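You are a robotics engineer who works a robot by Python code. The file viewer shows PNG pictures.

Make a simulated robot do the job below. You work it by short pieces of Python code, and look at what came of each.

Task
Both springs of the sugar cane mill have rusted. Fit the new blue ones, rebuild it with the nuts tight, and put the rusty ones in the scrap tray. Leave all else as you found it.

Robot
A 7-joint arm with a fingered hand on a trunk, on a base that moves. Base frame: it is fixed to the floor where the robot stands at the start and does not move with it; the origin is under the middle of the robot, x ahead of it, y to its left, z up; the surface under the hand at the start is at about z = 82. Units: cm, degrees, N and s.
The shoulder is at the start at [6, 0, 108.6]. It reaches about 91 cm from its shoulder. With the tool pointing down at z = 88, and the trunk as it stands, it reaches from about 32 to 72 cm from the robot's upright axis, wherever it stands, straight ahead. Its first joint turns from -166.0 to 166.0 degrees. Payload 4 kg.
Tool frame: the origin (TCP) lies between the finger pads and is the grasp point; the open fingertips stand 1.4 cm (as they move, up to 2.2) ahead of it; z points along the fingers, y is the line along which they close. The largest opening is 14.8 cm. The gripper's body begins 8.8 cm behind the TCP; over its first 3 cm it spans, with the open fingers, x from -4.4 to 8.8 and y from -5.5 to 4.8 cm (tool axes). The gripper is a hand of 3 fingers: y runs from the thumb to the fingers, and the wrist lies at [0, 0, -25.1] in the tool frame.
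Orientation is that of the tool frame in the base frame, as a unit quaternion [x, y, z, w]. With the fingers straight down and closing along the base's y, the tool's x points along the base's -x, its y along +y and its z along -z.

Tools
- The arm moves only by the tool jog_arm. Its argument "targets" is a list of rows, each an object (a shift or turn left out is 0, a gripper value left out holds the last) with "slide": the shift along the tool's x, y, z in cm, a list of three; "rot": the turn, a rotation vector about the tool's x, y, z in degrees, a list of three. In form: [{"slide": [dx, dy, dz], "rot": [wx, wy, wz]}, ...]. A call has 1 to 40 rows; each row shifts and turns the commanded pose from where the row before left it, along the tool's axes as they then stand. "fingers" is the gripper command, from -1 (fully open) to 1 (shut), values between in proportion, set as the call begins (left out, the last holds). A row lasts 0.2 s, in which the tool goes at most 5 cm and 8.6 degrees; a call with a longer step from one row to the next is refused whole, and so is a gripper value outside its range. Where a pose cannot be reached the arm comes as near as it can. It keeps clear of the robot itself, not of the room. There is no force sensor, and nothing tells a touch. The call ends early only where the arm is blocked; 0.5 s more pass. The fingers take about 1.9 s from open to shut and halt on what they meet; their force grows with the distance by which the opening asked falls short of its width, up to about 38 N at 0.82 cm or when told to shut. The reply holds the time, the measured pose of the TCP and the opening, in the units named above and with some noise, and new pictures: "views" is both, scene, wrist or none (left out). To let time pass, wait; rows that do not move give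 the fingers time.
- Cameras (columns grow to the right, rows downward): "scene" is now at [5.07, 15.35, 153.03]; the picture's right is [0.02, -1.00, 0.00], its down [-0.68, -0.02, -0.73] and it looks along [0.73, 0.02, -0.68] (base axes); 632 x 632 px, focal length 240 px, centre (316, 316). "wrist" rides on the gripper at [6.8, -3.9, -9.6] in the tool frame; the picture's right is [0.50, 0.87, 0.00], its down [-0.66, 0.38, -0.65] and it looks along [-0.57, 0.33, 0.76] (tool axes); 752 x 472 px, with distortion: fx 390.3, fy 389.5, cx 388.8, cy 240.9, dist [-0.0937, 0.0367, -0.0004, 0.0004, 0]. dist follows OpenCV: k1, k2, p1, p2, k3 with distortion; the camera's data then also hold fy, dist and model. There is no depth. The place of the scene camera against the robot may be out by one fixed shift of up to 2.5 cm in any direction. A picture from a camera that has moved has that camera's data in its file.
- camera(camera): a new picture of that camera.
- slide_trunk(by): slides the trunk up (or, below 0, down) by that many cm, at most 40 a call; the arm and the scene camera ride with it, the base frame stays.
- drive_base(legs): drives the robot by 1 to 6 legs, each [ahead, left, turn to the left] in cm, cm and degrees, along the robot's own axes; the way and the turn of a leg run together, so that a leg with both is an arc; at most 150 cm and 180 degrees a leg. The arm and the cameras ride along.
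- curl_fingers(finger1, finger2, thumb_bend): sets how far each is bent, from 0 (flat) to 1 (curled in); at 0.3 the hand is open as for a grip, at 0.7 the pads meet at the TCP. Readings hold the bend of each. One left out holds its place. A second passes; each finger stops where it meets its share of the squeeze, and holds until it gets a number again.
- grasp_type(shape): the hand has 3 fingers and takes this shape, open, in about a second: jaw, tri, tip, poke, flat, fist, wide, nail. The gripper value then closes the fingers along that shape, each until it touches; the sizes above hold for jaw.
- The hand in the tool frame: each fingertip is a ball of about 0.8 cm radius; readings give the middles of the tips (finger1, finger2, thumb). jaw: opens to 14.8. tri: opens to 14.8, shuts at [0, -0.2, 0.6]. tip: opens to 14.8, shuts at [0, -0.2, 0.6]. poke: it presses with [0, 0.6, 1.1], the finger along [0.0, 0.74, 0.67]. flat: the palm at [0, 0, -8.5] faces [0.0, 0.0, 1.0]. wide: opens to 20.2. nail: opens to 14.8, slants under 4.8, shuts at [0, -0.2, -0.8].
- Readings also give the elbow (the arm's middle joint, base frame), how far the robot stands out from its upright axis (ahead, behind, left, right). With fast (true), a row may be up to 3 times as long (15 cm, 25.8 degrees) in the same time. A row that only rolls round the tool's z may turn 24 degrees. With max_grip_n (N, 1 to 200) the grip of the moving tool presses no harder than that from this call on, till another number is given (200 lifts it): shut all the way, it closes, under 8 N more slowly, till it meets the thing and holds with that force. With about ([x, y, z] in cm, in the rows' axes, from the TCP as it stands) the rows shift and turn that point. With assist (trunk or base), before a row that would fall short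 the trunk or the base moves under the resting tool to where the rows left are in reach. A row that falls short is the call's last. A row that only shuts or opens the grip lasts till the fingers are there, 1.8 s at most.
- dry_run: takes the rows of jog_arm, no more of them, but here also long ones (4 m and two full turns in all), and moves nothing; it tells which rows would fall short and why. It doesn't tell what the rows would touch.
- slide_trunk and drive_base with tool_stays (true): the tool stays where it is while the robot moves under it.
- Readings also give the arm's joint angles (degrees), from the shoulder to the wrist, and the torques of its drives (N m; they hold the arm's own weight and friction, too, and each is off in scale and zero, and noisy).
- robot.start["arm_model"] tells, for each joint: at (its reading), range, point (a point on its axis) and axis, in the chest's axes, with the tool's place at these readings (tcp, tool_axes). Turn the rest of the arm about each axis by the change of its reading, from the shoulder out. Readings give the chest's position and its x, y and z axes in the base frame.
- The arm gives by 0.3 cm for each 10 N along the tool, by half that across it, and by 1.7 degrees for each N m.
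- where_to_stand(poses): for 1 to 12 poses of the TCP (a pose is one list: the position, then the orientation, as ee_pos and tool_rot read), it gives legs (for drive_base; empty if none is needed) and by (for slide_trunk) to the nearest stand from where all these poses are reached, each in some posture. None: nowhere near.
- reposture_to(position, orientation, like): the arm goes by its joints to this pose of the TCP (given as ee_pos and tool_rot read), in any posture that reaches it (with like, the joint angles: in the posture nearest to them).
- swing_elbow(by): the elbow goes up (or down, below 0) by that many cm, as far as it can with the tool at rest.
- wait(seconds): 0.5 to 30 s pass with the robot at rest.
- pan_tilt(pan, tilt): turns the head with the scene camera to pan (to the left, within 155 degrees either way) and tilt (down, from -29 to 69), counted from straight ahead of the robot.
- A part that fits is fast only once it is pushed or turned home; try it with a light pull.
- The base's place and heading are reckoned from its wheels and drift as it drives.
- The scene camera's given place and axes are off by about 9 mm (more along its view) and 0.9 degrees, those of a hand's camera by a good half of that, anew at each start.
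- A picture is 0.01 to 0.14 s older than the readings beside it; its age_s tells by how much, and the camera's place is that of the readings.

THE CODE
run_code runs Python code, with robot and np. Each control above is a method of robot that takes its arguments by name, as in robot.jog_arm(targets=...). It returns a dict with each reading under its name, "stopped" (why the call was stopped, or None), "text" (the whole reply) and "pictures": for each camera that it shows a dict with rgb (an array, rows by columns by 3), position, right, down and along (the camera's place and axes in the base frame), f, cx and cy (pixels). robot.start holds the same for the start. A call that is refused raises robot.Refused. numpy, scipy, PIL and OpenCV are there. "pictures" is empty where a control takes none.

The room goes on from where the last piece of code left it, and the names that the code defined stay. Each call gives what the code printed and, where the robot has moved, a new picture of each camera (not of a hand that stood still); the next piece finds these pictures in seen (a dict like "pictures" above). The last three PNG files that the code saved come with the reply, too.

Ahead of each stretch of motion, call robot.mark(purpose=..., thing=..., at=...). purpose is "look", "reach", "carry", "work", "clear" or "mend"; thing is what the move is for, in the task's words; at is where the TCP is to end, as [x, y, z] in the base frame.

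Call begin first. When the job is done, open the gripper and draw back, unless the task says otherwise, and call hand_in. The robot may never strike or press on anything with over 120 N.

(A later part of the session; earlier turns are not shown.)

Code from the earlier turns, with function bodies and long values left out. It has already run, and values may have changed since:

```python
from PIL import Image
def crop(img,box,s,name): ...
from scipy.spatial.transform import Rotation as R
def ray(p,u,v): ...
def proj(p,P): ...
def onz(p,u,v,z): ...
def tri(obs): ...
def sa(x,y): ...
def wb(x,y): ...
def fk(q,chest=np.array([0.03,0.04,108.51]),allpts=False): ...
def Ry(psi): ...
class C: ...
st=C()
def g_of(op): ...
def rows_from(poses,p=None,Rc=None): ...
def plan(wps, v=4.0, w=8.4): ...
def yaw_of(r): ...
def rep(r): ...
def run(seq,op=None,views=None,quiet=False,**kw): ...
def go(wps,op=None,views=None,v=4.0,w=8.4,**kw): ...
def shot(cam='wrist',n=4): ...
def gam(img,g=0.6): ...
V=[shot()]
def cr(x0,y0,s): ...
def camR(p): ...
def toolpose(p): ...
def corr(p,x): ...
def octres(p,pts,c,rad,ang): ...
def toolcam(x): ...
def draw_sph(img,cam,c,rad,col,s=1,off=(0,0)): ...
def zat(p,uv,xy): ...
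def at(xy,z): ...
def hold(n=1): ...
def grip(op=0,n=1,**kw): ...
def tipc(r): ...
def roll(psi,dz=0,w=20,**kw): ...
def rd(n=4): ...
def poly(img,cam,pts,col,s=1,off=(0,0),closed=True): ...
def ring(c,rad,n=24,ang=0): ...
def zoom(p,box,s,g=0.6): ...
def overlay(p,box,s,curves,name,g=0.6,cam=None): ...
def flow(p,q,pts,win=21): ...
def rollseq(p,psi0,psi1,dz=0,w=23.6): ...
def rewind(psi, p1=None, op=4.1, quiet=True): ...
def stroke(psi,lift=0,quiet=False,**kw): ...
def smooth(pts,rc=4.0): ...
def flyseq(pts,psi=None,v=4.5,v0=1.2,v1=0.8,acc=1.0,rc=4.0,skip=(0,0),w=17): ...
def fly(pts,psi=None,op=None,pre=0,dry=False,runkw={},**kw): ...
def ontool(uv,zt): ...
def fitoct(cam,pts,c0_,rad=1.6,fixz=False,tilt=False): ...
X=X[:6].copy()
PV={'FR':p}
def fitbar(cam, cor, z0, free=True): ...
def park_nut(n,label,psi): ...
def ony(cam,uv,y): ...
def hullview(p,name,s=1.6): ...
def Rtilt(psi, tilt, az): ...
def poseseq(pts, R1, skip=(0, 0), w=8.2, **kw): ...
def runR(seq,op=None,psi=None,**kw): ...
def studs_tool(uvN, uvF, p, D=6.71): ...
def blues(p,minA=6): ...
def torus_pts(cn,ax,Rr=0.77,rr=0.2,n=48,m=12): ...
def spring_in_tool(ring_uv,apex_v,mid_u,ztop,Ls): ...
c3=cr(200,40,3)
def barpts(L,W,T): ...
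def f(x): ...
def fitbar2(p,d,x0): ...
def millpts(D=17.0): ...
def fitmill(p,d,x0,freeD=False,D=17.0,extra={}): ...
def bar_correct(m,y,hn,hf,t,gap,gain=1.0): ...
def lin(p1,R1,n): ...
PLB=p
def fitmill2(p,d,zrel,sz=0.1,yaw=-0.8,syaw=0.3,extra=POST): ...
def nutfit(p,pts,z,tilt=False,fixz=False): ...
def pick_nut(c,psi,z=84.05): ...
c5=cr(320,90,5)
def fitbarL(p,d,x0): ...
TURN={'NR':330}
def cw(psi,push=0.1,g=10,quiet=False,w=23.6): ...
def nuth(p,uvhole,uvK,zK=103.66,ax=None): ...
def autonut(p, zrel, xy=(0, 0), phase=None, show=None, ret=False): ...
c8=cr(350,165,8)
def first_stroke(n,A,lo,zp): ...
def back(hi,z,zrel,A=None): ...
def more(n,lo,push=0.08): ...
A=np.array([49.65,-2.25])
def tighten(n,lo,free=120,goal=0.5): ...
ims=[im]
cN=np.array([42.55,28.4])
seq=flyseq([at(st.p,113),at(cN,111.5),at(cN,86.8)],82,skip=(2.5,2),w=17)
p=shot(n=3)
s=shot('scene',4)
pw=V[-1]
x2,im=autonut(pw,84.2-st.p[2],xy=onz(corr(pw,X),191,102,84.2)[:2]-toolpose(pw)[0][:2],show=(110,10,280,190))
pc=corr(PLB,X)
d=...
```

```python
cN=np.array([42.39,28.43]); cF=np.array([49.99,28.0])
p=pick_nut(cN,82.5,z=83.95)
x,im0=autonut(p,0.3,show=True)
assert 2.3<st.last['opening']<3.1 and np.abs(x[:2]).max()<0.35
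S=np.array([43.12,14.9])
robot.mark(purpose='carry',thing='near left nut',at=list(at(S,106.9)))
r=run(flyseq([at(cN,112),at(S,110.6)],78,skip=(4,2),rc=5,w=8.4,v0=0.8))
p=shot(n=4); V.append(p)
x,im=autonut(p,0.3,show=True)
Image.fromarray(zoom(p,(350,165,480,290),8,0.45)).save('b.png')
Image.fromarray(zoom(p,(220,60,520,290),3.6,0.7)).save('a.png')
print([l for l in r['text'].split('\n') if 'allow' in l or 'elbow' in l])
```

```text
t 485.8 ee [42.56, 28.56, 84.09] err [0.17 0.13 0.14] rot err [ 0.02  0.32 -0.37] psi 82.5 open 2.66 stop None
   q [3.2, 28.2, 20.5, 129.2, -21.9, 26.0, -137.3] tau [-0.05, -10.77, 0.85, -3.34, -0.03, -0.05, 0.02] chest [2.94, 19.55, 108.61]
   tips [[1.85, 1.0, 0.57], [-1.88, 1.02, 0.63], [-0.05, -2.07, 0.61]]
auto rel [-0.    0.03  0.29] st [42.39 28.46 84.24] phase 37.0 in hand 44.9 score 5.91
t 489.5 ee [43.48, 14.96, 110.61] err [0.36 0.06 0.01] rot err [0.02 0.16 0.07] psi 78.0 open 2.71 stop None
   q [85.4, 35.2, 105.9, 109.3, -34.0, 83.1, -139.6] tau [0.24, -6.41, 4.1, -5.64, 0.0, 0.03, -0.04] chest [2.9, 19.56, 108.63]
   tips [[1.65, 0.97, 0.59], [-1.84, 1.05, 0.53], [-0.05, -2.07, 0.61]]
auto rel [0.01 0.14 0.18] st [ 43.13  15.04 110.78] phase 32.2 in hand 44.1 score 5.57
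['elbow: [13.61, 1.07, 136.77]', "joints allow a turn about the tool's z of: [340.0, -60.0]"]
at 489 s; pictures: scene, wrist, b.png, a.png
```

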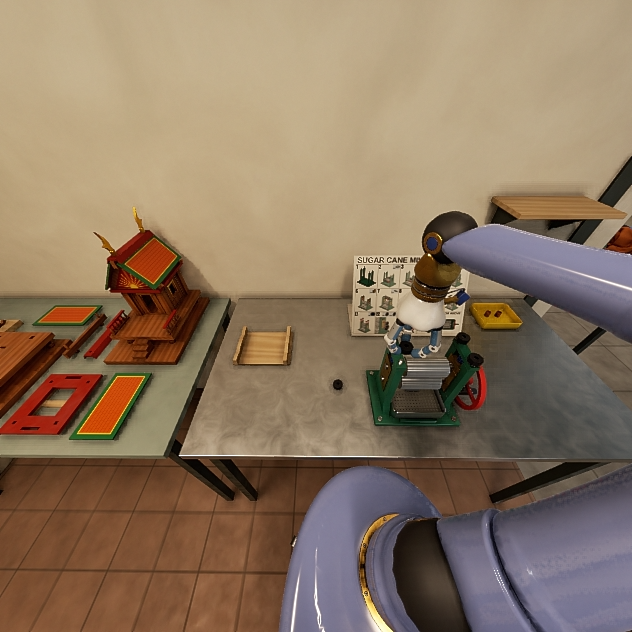

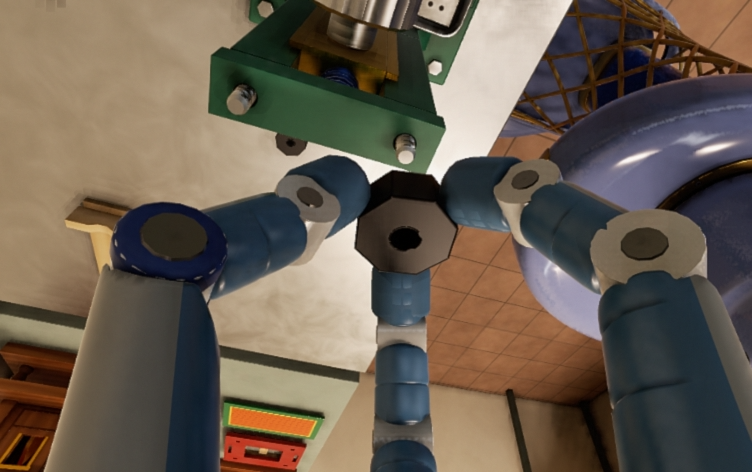

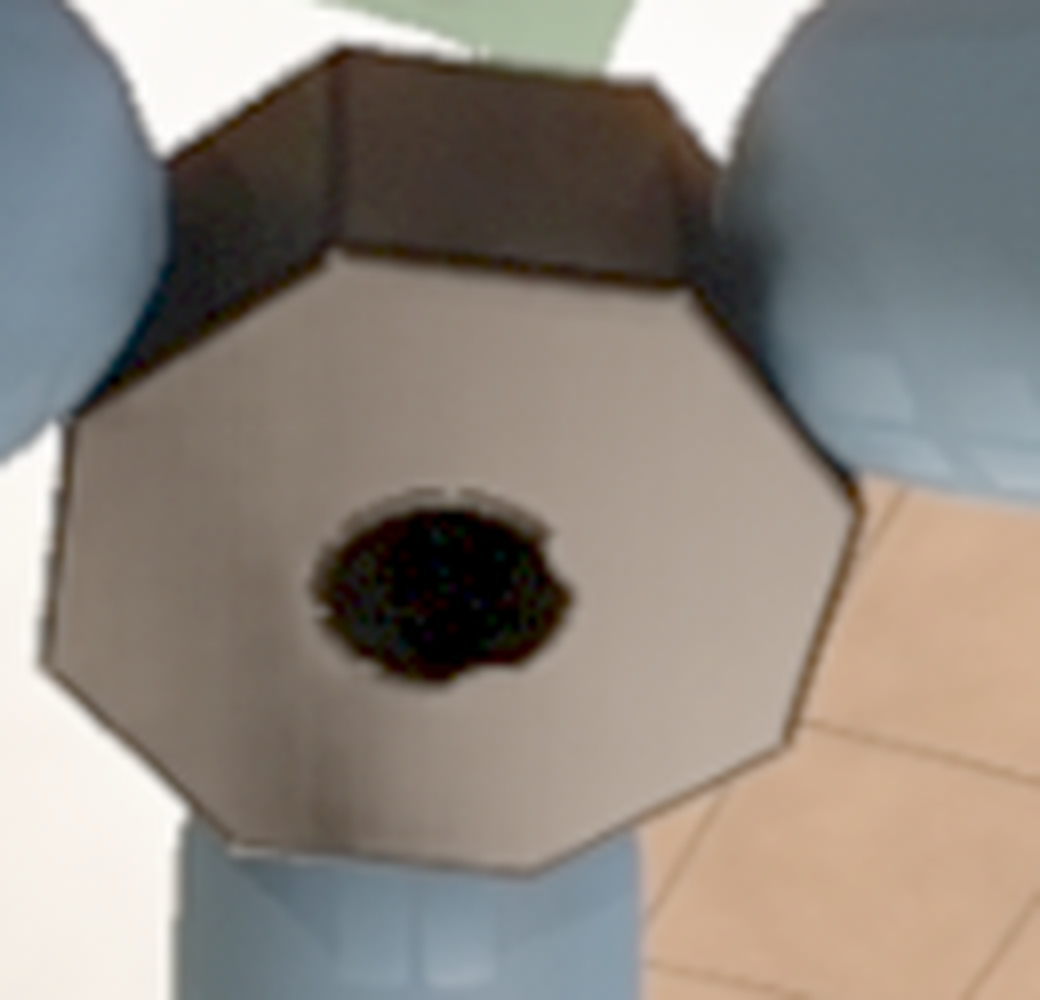

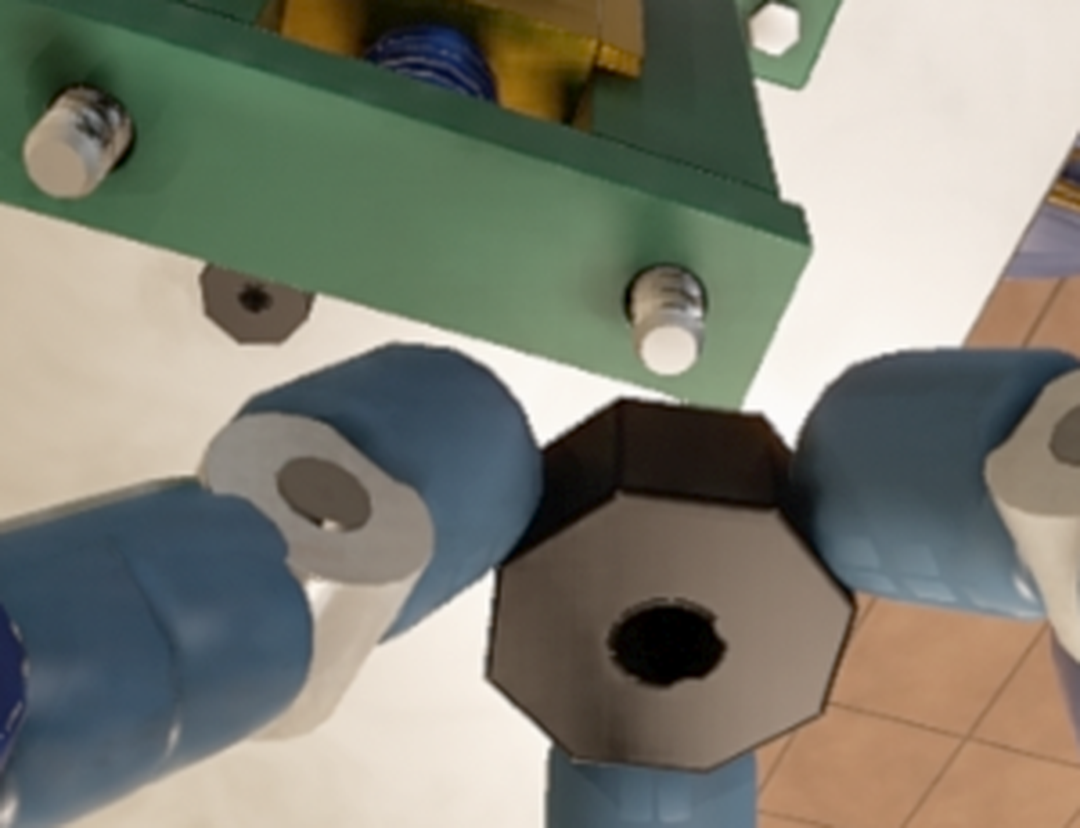

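```python
p=V[-1]; t,Rt=toolpose(p); pc=corr(p,X); cz=cr(220,60,3.6)
a,b,mid,yaw=studs_tool(cz(667,350),cz(56,170),p); print(a,b,yaw,a+st.p,b+st.p)
pts=[c8(*q) for q in [(333,249),(688,287),(864,510),(791,747),(535,877),(232,852),(41,660),(71,417)]]
c,x=nutfit(p,pts,110.8,tilt=True); c2,x2=nutfit(p,pts,110.8)
bot=x[:3]+R.from_rotvec([x[4],x[5],0],degrees=True).apply([0,0,-2.0])
print('bottom - stud',bot-t-a, x2[:3]-[0,0,2]-t-a)
Image.fromarray(np.hstack([zoom(p,(375,120,435,180),9,0.8),zoom(p,(205,70,265,130),9,0.8)])).save('a.png')
```

```text
[-0.11 -0.03 -4.71] [ 6.6  -0.09 -4.71] -0.5057632938354554 [ 43.01  14.87 105.89] [ 49.72  14.81 105.89]
nut st [ 43.15  14.92 110.91] rel [0.03 0.02 0.31] tool [-0.03 -0.02 -0.31] phase 32.9 tilt [0.1 0.9] rms 0.39
nut st [ 43.15  14.9  110.93] rel [0.03 0.   0.33] tool [-0.01 -0.03 -0.33] phase 32.7 tilt [0. 0.] rms 0.45
bottom - stud [0.11 0.05 3.02] [0.15 0.03 3.04]
at 489 s; pictures: a.png
```

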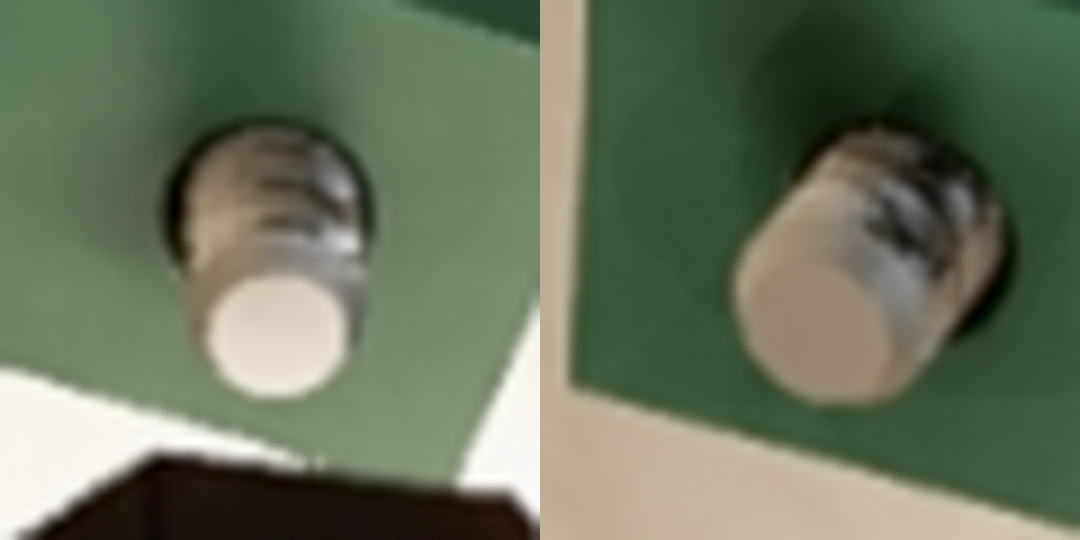

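```python
z0=st.p[2]
A0=st.p[:2]+np.array([-0.10,-0.04])
r=run([(at(A0,z0-dz),st.psi) for dz in (1.1,2.05,2.65,2.95,3.25,3.5,3.63)])
p=shot(n=4); V.append(p); x,im=autonut(p,0.35,show=True)
Image.fromarray(zoom(p,(320,90,510,300),5,0.5)).save('a.png')
print(robot.dry_run(targets=rows_from([(st.p,Ry(ps)) for ps in (0,-80,-160,-220,-240,-252,-262)]))['text'])
```

```text
t 491.0 ee [43.2, 14.93, 107.01] err [0.18 0.07 0.04] rot err [-0.07  0.09 -0.02] psi 78.0 open 2.68 stop None
   q [84.5, 36.5, 102.7, 114.4, -36.4, 77.8, -138.0] tau [-0.42, -6.2, 3.71, -3.94, 0.15, 0.09, 0.06] chest [2.91, 19.55, 108.64]
   tips [[1.75, 1.08, 0.53], [-1.79, 1.03, 0.62], [-0.05, -2.07, 0.61]]
auto rel [0.   0.03 0.34] st [ 43.02  14.89 107.31] phase 33.3 in hand 0.2 score 5.65
every row is in reach
fingertips at the last pose, as now bent (base frame): [[42.5, 13.0, 106.3], [42.0, 16.6, 106.4], [45.3, 15.2, 106.3]]
at 491 s; pictures: scene, wrist, a.png
```

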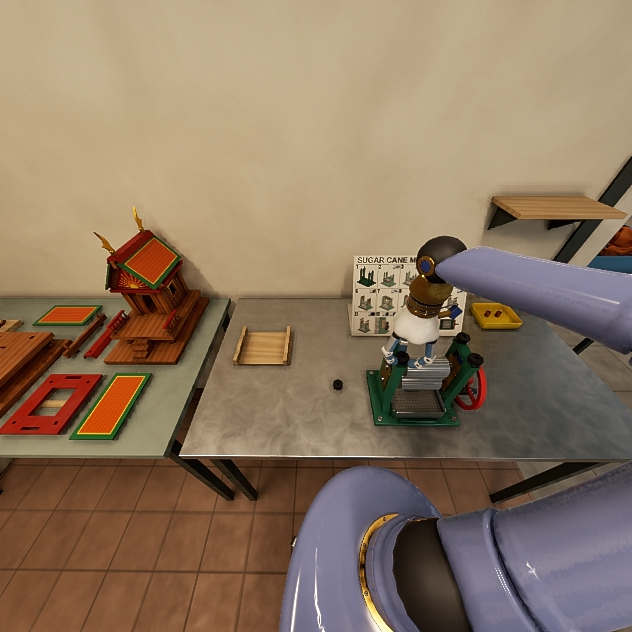

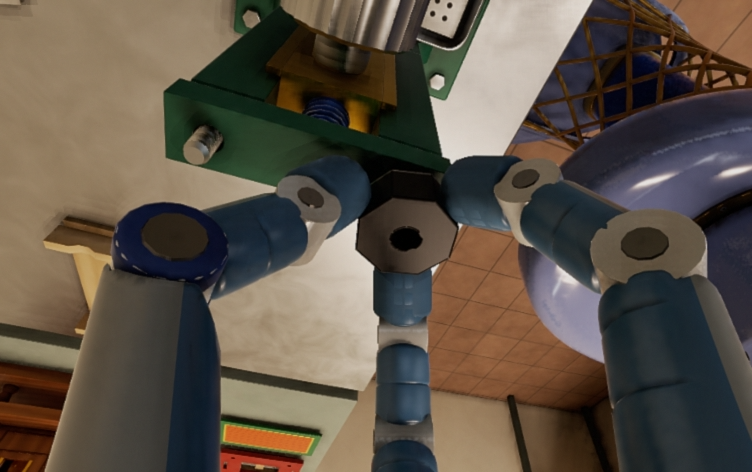

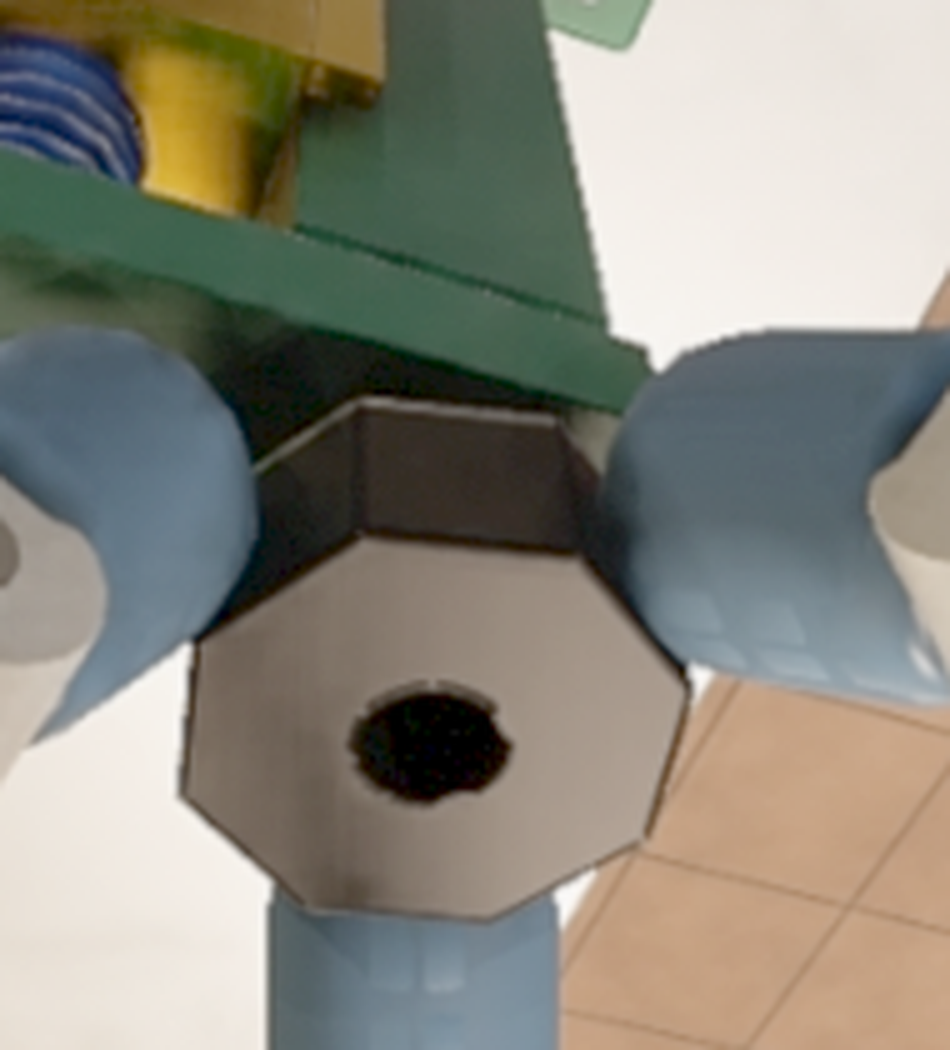

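```python
A=np.array([43.04,14.9])
robot.mark(purpose='work',thing='near left nut',at=list(at(A,106.5)))
first_stroke('NL',A,-252,106.75); rep(st.last)
x,im1=back(78,106.7,0.55,A); rep(st.last)
Image.fromarray(im1).save('a.png')
```

```text
pressed [-0.18, -6.13, 3.15, -3.45, 0.19, 0.19, 0.02]
end [-0.4, -2.95, 0.01, -4.26, 0.1, 0.67, 0.05] [[1.68, 1.01, 0.58], [-1.81, 1.03, 0.62], [-0.05, -2.07, 0.61]] 2.63 None
t 494.8 ee [43.25, 14.97, 106.91] err [0.21 0.07 0.16] rot err [ 0.32  0.05 -0.18] psi -252.0 open 2.63 stop None
   q [69.4, 0.8, 61.9, 114.6, -0.4, 65.1, 154.9] tau [-0.4, -2.95, 0.01, -4.26, 0.1, 0.67, 0.05] chest [2.95, 19.56, 108.61]
   tips [[1.68, 1.01, 0.58], [-1.81, 1.03, 0.62], [-0.05, -2.07, 0.61]]
auto rel [-0.01 -0.02  0.64] st [ 43.03  14.88 107.34] phase 20.3 in hand 32.4 score 5.44
t 499.6 ee [43.28, 14.93, 106.67] err [ 0.24  0.03 -0.03] rot err [-0.07  0.09  0.07] psi 78.0 open 4.18 stop None
   q [89.0, 3.2, 83.5, 115.0, -3.6, 64.7, -172.1] tau [-0.35, -1.68, 0.04, -5.91, 0.04, -0.08, 0.07] chest [2.93, 19.55, 108.66]
   tips [[2.46, 1.5, 0.53], [-2.45, 1.39, 0.65], [0.01, -2.83, 0.69]]
at 500 s; pictures: scene, wrist, a.png
```

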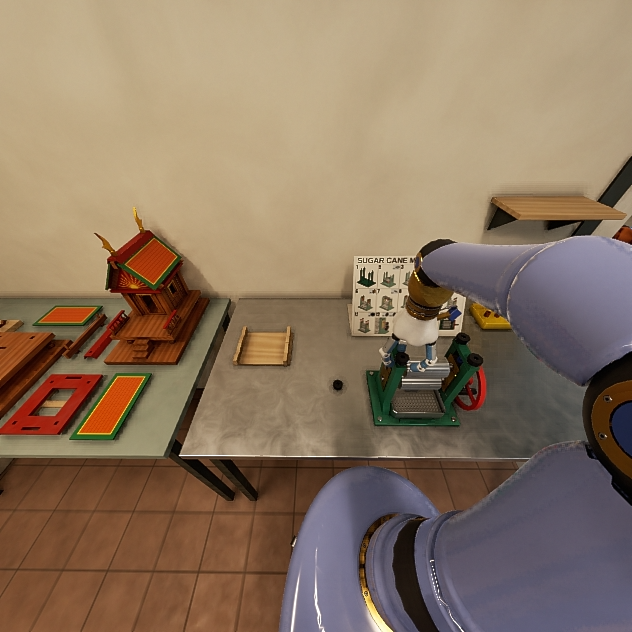

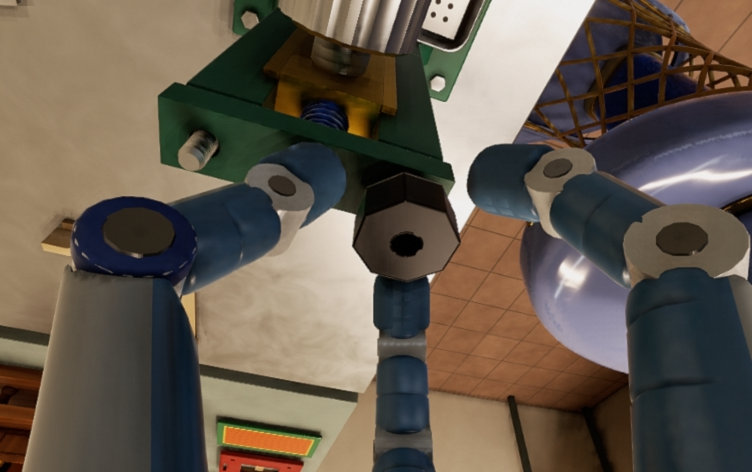

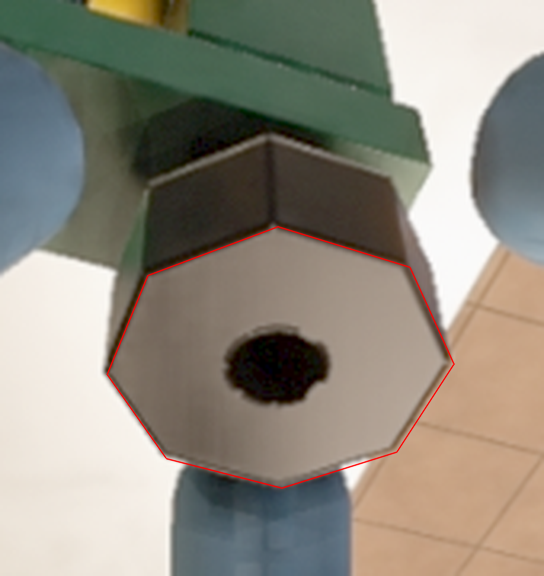

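```python
c32=cr(320,130,3.2)
ph,pon,p1_=V[-3],V[-2],V[-1]
axL=nuth(ph,cr(375,120,9)(277,337),cz(802,204),zK=103.43); print(axL)
print('on',nuth(pon,c5(430,744),c5(645,348),zK=103.45,ax=axL))
print('1',nuth(p1_,c32(278,365),c32(416,108),zK=103.55,ax=axL))
r=more('NL',-258)
x,im2=back(72,None,0.55)
Image.fromarray(im2).save('a.png')
```

```text
[1.4  1.17 2.46]
on (np.float64(1.2474620211640763), array([-0.01, -0.  ]))
1 (np.float64(1.1645814820845368), array([-0.03, -0.01]))
end 666.0 [0.65, -4.72, -0.59, -6.97, -0.35, -0.04, 0.03] [[1.85, 0.99, 0.6], [-1.79, 1.01, 0.46], [0.0, -1.96, 0.61]] 2.68 None
auto rel [-0.02 -0.02  0.46] st [ 43.02  14.88 107.08] phase 1.3 in hand 19.3 score 5.85
at 509 s; pictures: scene, wrist, a.png
```

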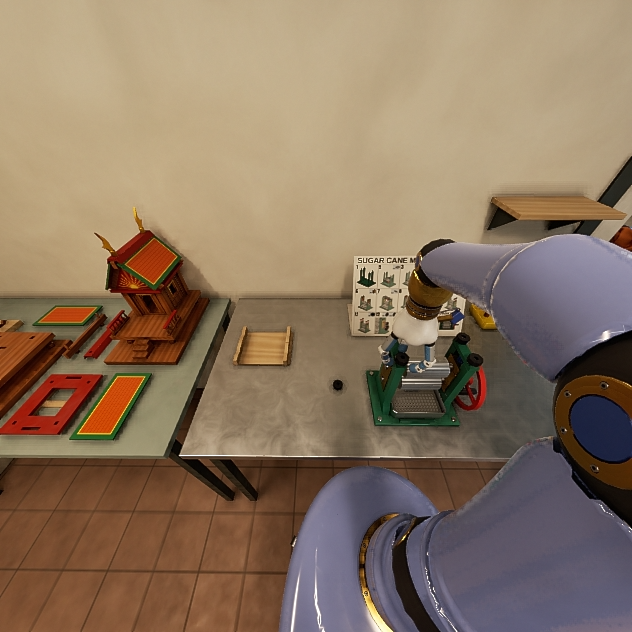

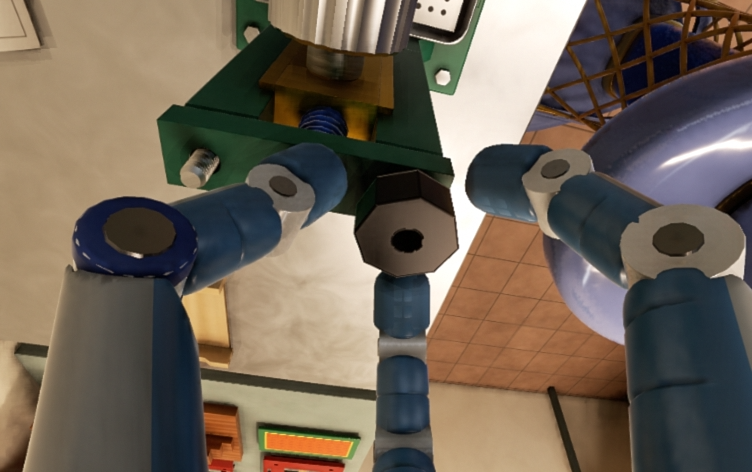

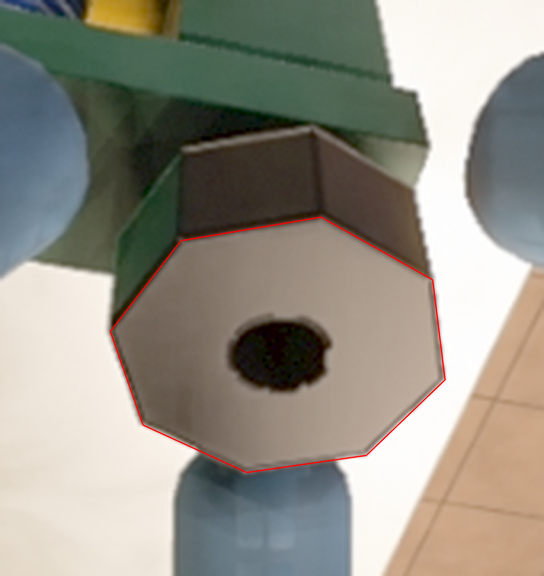

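```python
print('2',nuth(V[-1],c32(281,352),c32(417,92),zK=103.55,ax=axL))
more('NL',-258,0.06); x,im1=back(72,None,0.45)
more('NL',-258,0.06); x,im2=back(72,None,0.4)
x,im3=tighten('NL',-258,free=160,goal=0.55)
Image.fromarray(np.hstack([im2,im3])).save('a.png')
```

```text
2 (np.float64(0.9725983554908249), array([-0.01, -0.  ]))
end 996.0 [-0.14, -6.96, 0.15, -7.26, -0.01, -0.17, 0.01] [[1.7, 1.17, 0.57], [-1.84, 1.02, 0.52], [-0.01, -1.99, 0.53]] 2.61 None
auto rel [ 0.04 -0.04  0.42] st [ 43.08  14.86 106.98] phase 32.5 in hand 5.7 score 5.93
end 1326.0 [-0.25, -8.04, 0.09, -6.08, 0.04, 0.67, 0.01] [[1.8, 0.99, 0.6], [-1.85, 0.96, 0.6], [-0.01, -2.02, 0.62]] 2.54 None
auto rel [0.01 0.01 0.44] st [ 43.05  14.91 106.94] phase 19.8 in hand 38.0 score 5.6
auto rel [0.03 0.01 0.44] st [ 43.07  14.91 106.94] phase 41.3 in hand 39.8 score 4.79
psi -88.0 turn 1486.0 tau [-0.84, -9.3, 0.66, -7.51, 0.83, -0.26, 0.18] [[1.83, 0.94, 0.58], [-1.67, 0.97, 0.54], [0.05, -2.03, 0.43]] 2.64
auto rel [-0.02 -0.05  0.5 ] st [ 43.02  14.85 107.  ] phase 29.0 in hand 16.8 score 5.18
psi -123.0 turn 1521.0 tau [0.72, -9.01, -0.58, -7.44, -0.07, -0.2, 0.18] [[1.96, 0.46, 0.45], [-1.56, 1.43, 0.44], [0.0, -1.97, 0.46]] 2.64
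auto rel [-0.12 -0.06  0.5 ] st [ 42.92  14.84 107.  ] phase 38.0 in hand 15.5 score 5.57
psi -158.0 turn 1556.0 tau [1.37, -8.77, -1.44, -6.41, -0.41, 0.37, 0.37] [[1.81, 0.64, 0.47], [-1.69, 1.22, 0.48], [0.0, -1.97, 0.46]] 2.65
auto rel [-0.18 -0.03  0.46] st [ 42.86  14.87 106.96] phase 5.8 in hand 17.9 score 5.5
psi -193.0 turn 1591.0 tau [0.51, -8.55, -0.65, -5.14, 0.18, 1.1, 0.57] [[1.81, 0.64, 0.47], [-1.68, 1.37, 0.43], [0.0, -1.97, 0.46]] 2.6
at 532 s; pictures: scene, wrist, a.png
```

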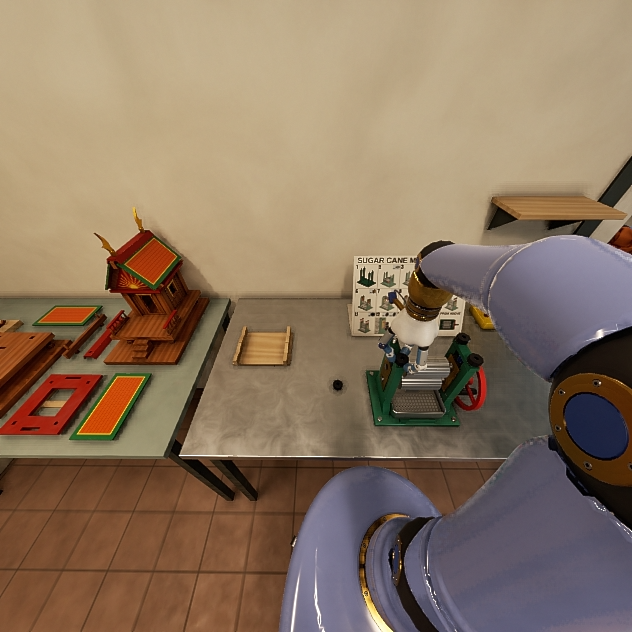

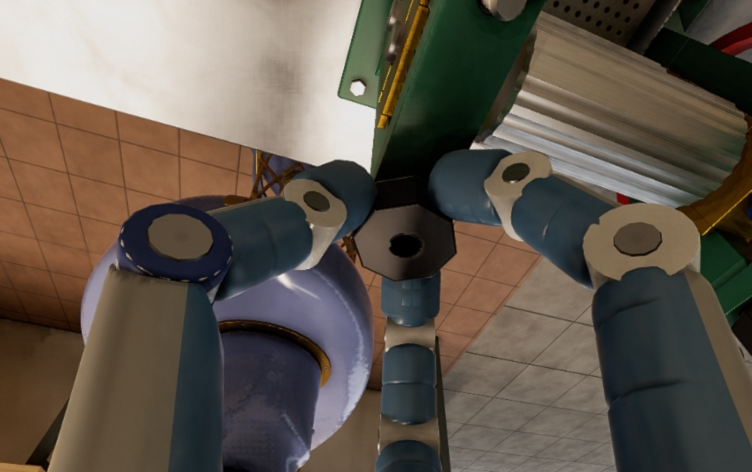

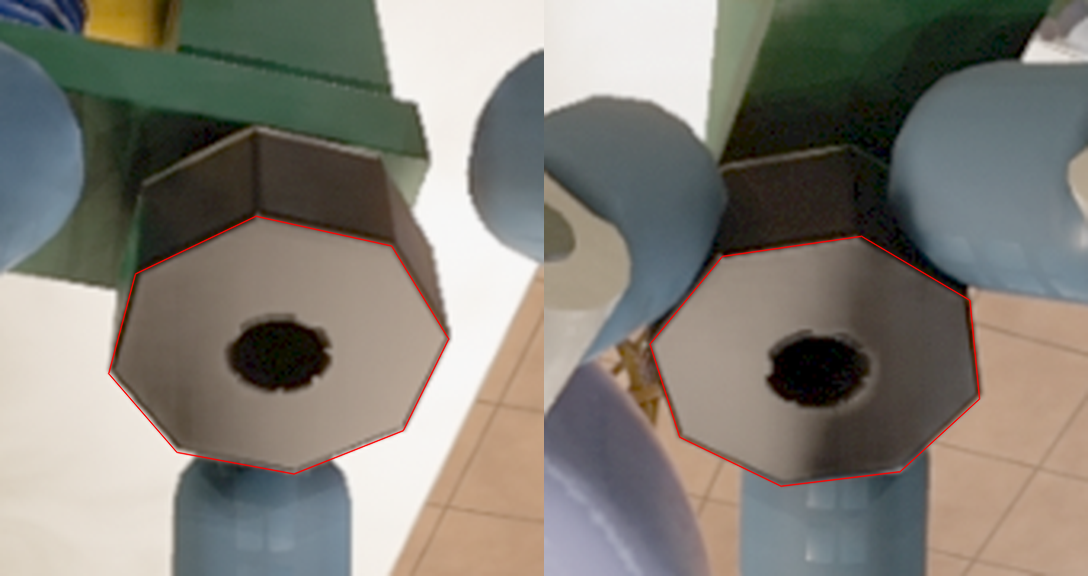

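```python
r=run(rollseq(st.p,st.psi,st.psi-13,w=13)); TURN['NL']+=13
robot.mark(purpose='clear',thing='near left nut',at=list(at(A,112)))
r=run(hold(1),op=5.0,max_grip_n=12)
p=shot(n=4); V.append(p); x,im=autonut(p,0.4,show=True); Image.fromarray(im).save('a.png')
```

```text
t 532.8 ee [43.42, 14.97, 106.33] err [ 0.38  0.07 -0.17] rot err [0.3  0.28 0.82] psi -206.0 open 2.6 stop None
   q [16.2, 0.8, 8.5, 115.1, 0.2, 64.3, 107.3] tau [0.71, -8.56, -0.82, -5.44, 0.19, 1.1, 0.72] chest [3.04, 19.69, 108.71]
   tips [[1.84, 0.53, 0.51], [-1.64, 1.41, 0.57], [0.0, -1.97, 0.46]]
t 534.2 ee [43.08, 14.94, 106.44] err [ 0.04  0.04 -0.06] rot err [ 0.3   0.28 -0.35] psi -206.0 open 5.05 stop None
   q [16.2, 0.6, 8.4, 115.1, 0.2, 64.5, 108.3] tau [0.09, -7.26, -0.06, -6.02, 0.02, -0.04, -0.02] chest [2.79, 19.58, 108.52]
   tips [[2.91, 1.7, 0.44], [-2.86, 1.78, 0.66], [0.07, -3.3, 0.63]]
auto rel [-0.   -0.02  0.34] st [ 43.04  14.88 106.84] phase 0.6 in hand 26.9 score 5.14
at 534 s; pictures: scene, wrist, a.png
```

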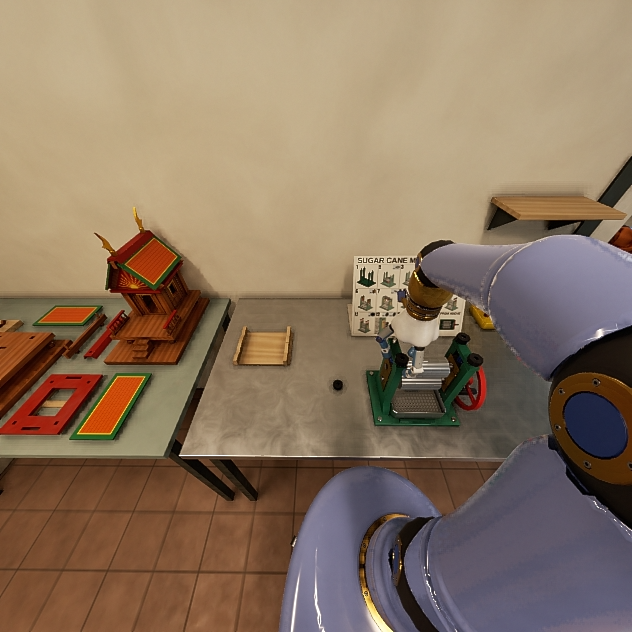

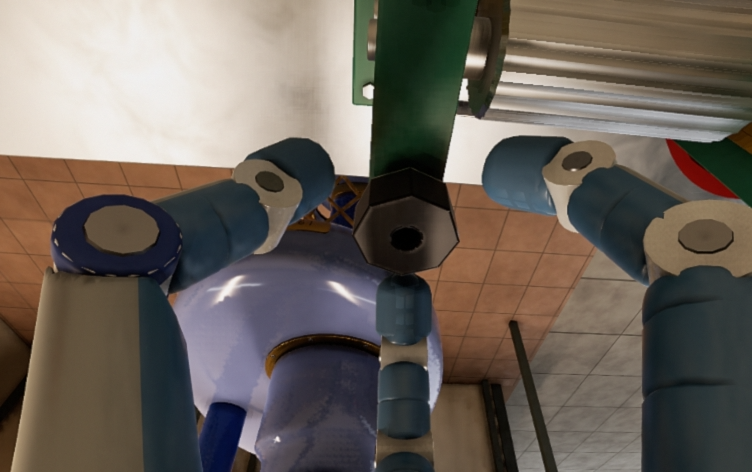

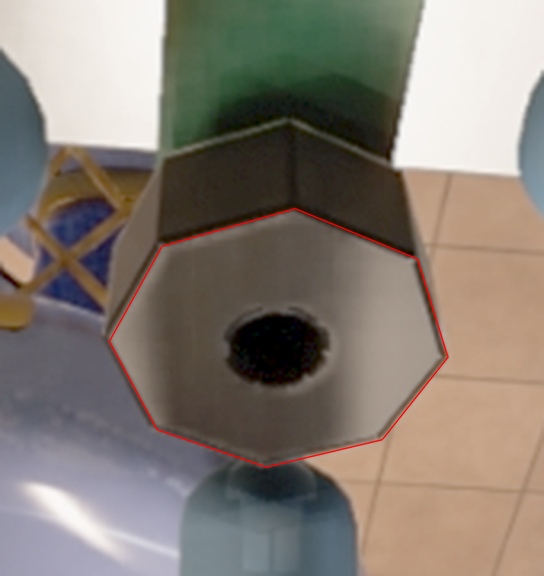

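```python
robot.mark(purpose='reach',thing='far left nut',at=list(at(cF,84.0)))
seq=flyseq([at(st.p,113),at(cF,111.5),at(cF,86.8)],83,skip=(1.5,1),w=19)
print(len(seq),[tuple(np.round(q,1).tolist())+(round(ps),) for q,ps in seq])
d=robot.dry_run(targets=rows_from([(q,Ry(ps)) for q,ps in seq]))['text']; print(d)
assert d.startswith('every row')
r=run(seq,op=5.0,fast=True)
p=shot(n=3); V.append(p); x,im=autonut(p,84.25-st.p[2],show=(320,80,490,260)); Image.fromarray(im).save('a.png')
```

```text
17 [(43.0, 14.9, 108.2, -204), (43.1, 15.0, 110.8, -185), (44.0, 16.7, 112.5, -166), (45.2, 19.1, 112.5, -147), (46.5, 21.5, 112.2, -129), (47.8, 23.8, 112.0, -110), (49.0, 26.2, 111.4, -91), (49.9, 27.7, 109.4, -72), (50.0, 28.0, 106.7, -53), (50.0, 28.0, 104.0, -34), (50.0, 28.0, 101.3, -15), (50.0, 28.0, 98.6, 4), (50.0, 28.0, 95.8, 23), (50.0, 28.0, 93.1, 42), (50.0, 28.0, 90.4, 61), (50.0, 28.0, 88.1, 80), (50.0, 28.0, 86.8, 83)]
every row is in reach
fingertips at the last pose, as now bent (base frame): [[48.1, 25.4, 86.2], [48.9, 31.1, 86.2], [53.5, 27.7, 86.2]]
t 538.1 ee [50.16, 28.13, 86.88] err [0.17 0.13 0.08] rot err [0.1  0.24 0.03] psi 83.0 open 5.04 stop None
   q [23.5, 39.1, 44.3, 113.2, -39.0, 44.1, -129.1] tau [-0.35, -12.35, 3.05, -3.84, -0.1, -0.05, 0.03] chest [2.87, 19.53, 108.74]
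   tips [[2.84, 1.7, 0.6], [-2.86, 1.78, 0.66], [0.07, -3.3, 0.63]]
auto rel [-0.22  0.18 -2.71] st [49.77 28.18 84.09] phase 37.5 in hand 44.5 score 6.09
at 538 s; pictures: scene, wrist, a.png
```

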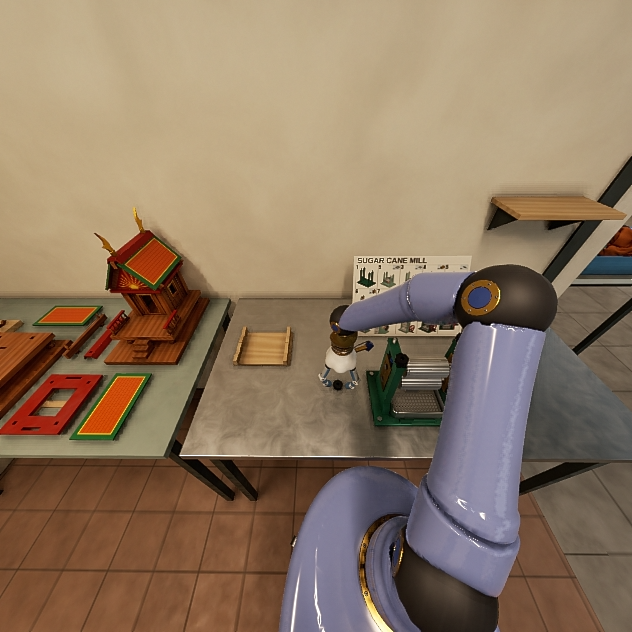

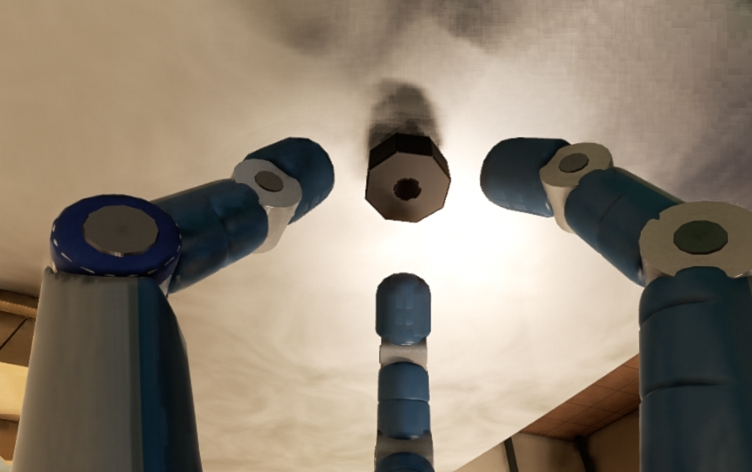

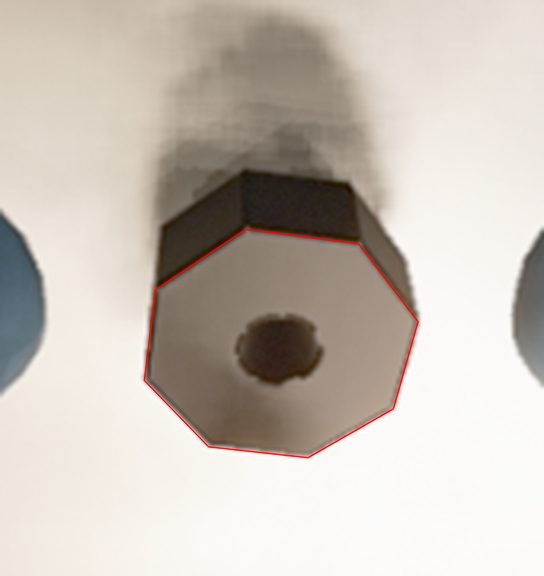

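```python
cF=np.array([49.79,28.18])
p=pick_nut(cF,82.7,z=83.95)
x,im0=autonut(p,0.3,show=True)
assert 2.3<st.last['opening']<3.1 and np.abs(x[:2]).max()<0.35
S=np.array([49.72,14.83])
robot.mark(purpose='carry',thing='far left nut',at=list(at(S,106.9)))
r=run(flyseq([at(cF,112),at(S,110.6)],74,skip=(4,2),rc=5,w=8.4,v0=0.8))
p=shot(n=4); V.append(p)
x,im=autonut(p,0.3,show=True)
Image.fromarray(zoom(p,(350,165,480,290),8,0.45)).save('b.png')
Image.fromarray(zoom(p,(350,80,650,310),3.6,0.7)).save('a.png')
print([l for l in r['text'].split('\n') if 'allow' in l or 'elbow' in l])
```

```text
t 540.5 ee [49.92, 28.3, 83.89] err [ 0.13  0.12 -0.06] rot err [ 0.1   0.24 -0.24] psi 82.7 open 2.54 stop None
   q [20.7, 41.8, 40.9, 114.1, -42.2, 40.4, -125.5] tau [-0.02, -12.58, 3.17, -3.73, -0.01, -0.05, 0.03] chest [2.88, 19.54, 108.74]
   tips [[1.83, 1.04, 0.62], [-1.9, 1.07, 0.53], [0.03, -1.9, 0.56]]
auto rel [-0.24  0.09  0.31] st [49.55 28.27 84.26] phase 36.9 in hand 44.4 score 5.55
t 543.3 ee [49.96, 14.93, 110.53] err [ 0.24  0.1  -0.07] rot err [ 0.21  0.3  -0.1 ] psi 74.0 open 2.53 stop None
   q [52.8, 15.4, 55.6, 96.6, -13.0, 75.2, -158.7] tau [0.12, -8.39, 1.4, -6.5, -0.11, 0.05, -0.04] chest [2.87, 19.53, 108.74]
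   tips [[1.83, 1.04, 0.62], [-1.9, 1.07, 0.53], [0.03, -1.9, 0.56]]
auto rel [-0.21  0.13  0.31] st [ 49.51  14.96 110.91] phase 28.7 in hand 44.8 score 5.79
['elbow: [17.7, 12.55, 140.76]', "joints allow a turn about the tool's z of: [340.0, -50.0]"]
at 543 s; pictures: scene, wrist, b.png, a.png
```

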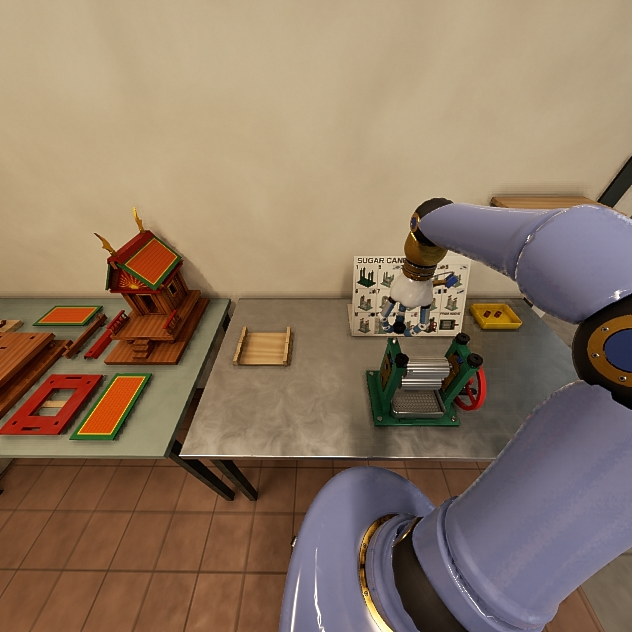

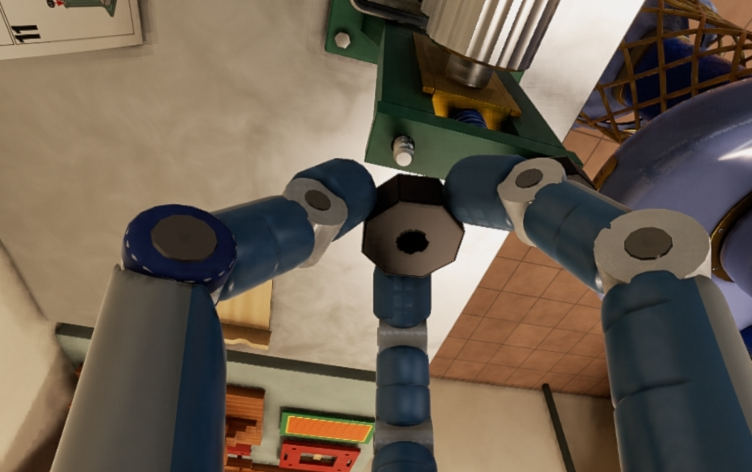

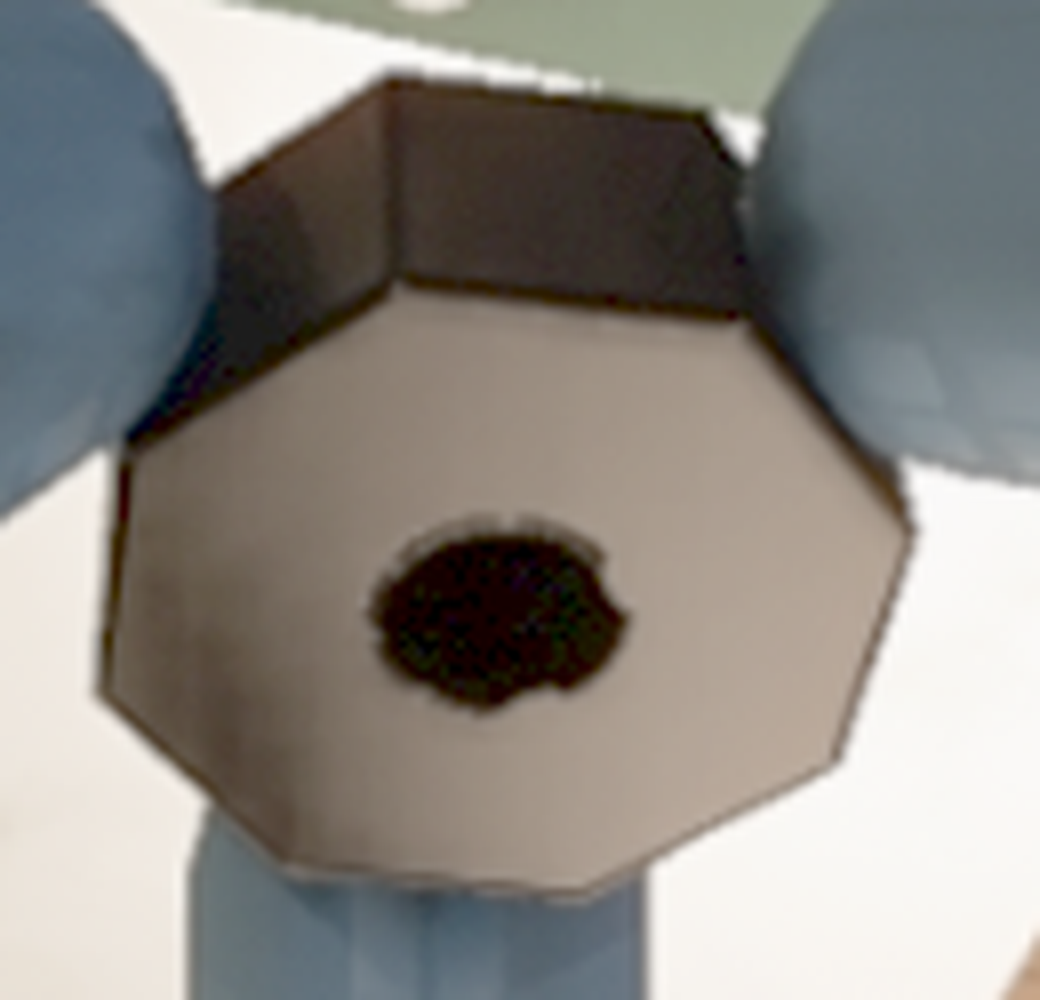

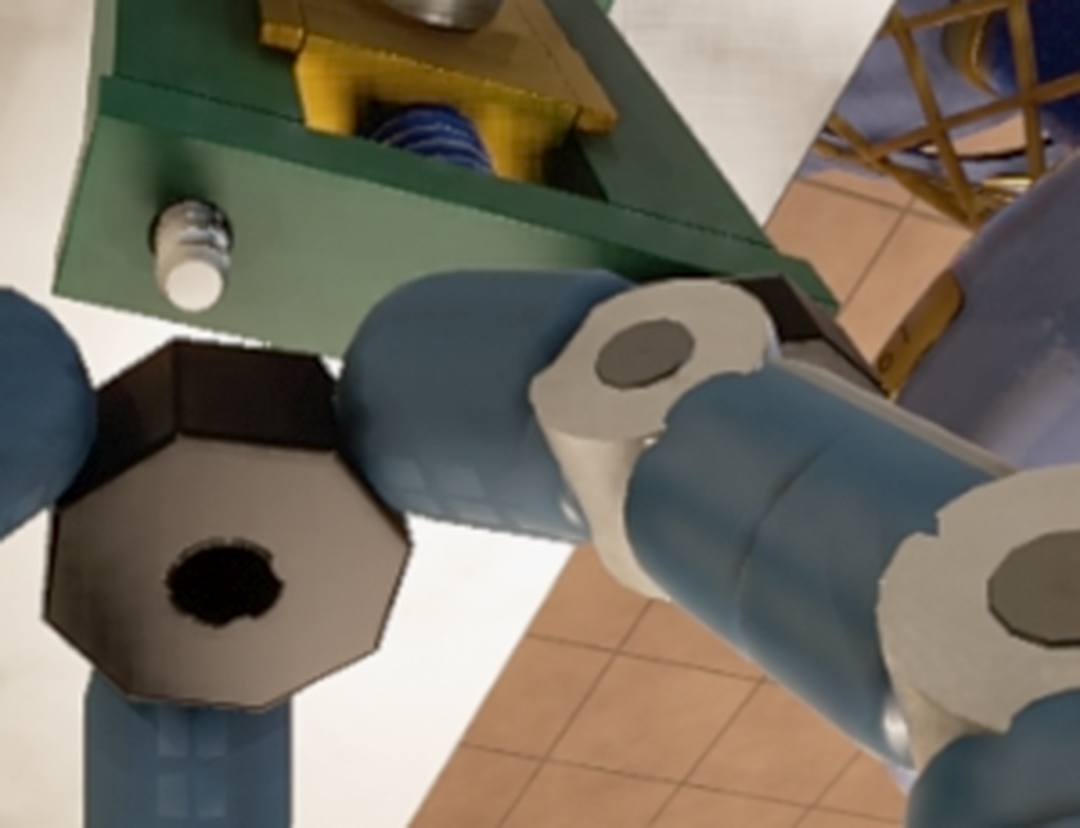

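```python
p=V[-1]; t,Rt=toolpose(p); pc=corr(p,X); cz=cr(350,80,3.6)
y=fitbarL(p,dict(fr=cz(98,114),frb=cz(102,75),fl=cz(53,294),nrb=cz(805,260),nr=cz(839,305)),[46.4,15,104.8])
uS=cz(194,285); s1=onz(pc,*uS,y[2]+1.3); print('stud rel',s1-t,'st',s1-t+st.p)
pts=[c8(*q) for q in [(396,278),(745,319),(915,531),(838,766),(586,899),(286,874),(100,692),(126,446)]]
c,x=nutfit(p,pts,110.8,tilt=True); c2,x2=nutfit(p,pts,110.8)
bot=x[:3]+R.from_rotvec([x[4],x[5],0],degrees=True).apply([0,0,-2.0])
print('bottom - stud',bot-s1, x2[:3]-[0,0,2]-s1)
```

```text
bar st [ 46.27  14.99 104.61] yaw [-0.56 -0.   -0.03] res [ 0.2 -0.  -0.7  0.2  0.3 -0.3  0.3  0.2 -0.2 -0.  -0.  -0.1]
stud rel [-0.09  0.08 -4.69] st [ 49.63  14.91 105.91]
nut st [ 49.51  14.93 110.9 ] rel [-0.21  0.1   0.3 ] tool [-0.04  0.23 -0.3 ] phase 28.7 tilt [0.6 0.2] rms 0.26
nut st [ 49.52  14.9  110.93] rel [-0.2   0.07  0.33] tool [-0.02  0.21 -0.33] phase 28.7 tilt [0. 0.] rms 0.31
bottom - stud [-0.13  0.04  2.99] [-0.11 -0.01  3.02]
at 543 s; pictures: none, as the robot has not moved
```

```python
z0=st.p[2]; PHF=p
A0=st.p[:2]+np.array([0.12,-0.02])
r=run([(at(A0,z0-dz),st.psi) for dz in (1.1,2.05,2.65,2.95,3.25,3.5,3.63)])
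p=shot(n=4); V.append(p); x,im=autonut(p,0.35,xy=(-0.2,0.1),show=True)
Image.fromarray(zoom(p,(320,90,510,300),5,0.5)).save('a.png')
print(robot.dry_run(targets=rows_from([(st.p,Ry(ps)) for ps in (0,-80,-160,-220,-240,-252,-262)]))['text'])
```

```text
t 545.0 ee [50.0, 14.95, 107.02] err [0.16 0.14 0.05] rot err [ 0.05  0.32 -0.1 ] psi 74.0 open 2.57 stop None
   q [51.7, 17.2, 54.5, 101.2, -14.9, 69.4, -157.0] tau [0.45, -8.45, 1.67, -4.55, 0.2, 0.56, -0.02] chest [2.88, 19.54, 108.74]
   tips [[1.79, 1.04, 0.62], [-1.95, 1.13, 0.51], [-0.03, -1.99, 0.62]]
auto rel [-0.16  0.11  0.35] st [ 49.68  14.92 107.32] phase 28.8 in hand 45.0 score 5.88
every row is in reach
fingertips at the last pose, as now bent (base frame): [[49.3, 12.9, 106.4], [48.7, 16.6, 106.5], [52.0, 15.1, 106.4]]
at 545 s; pictures: scene, wrist, a.png
```

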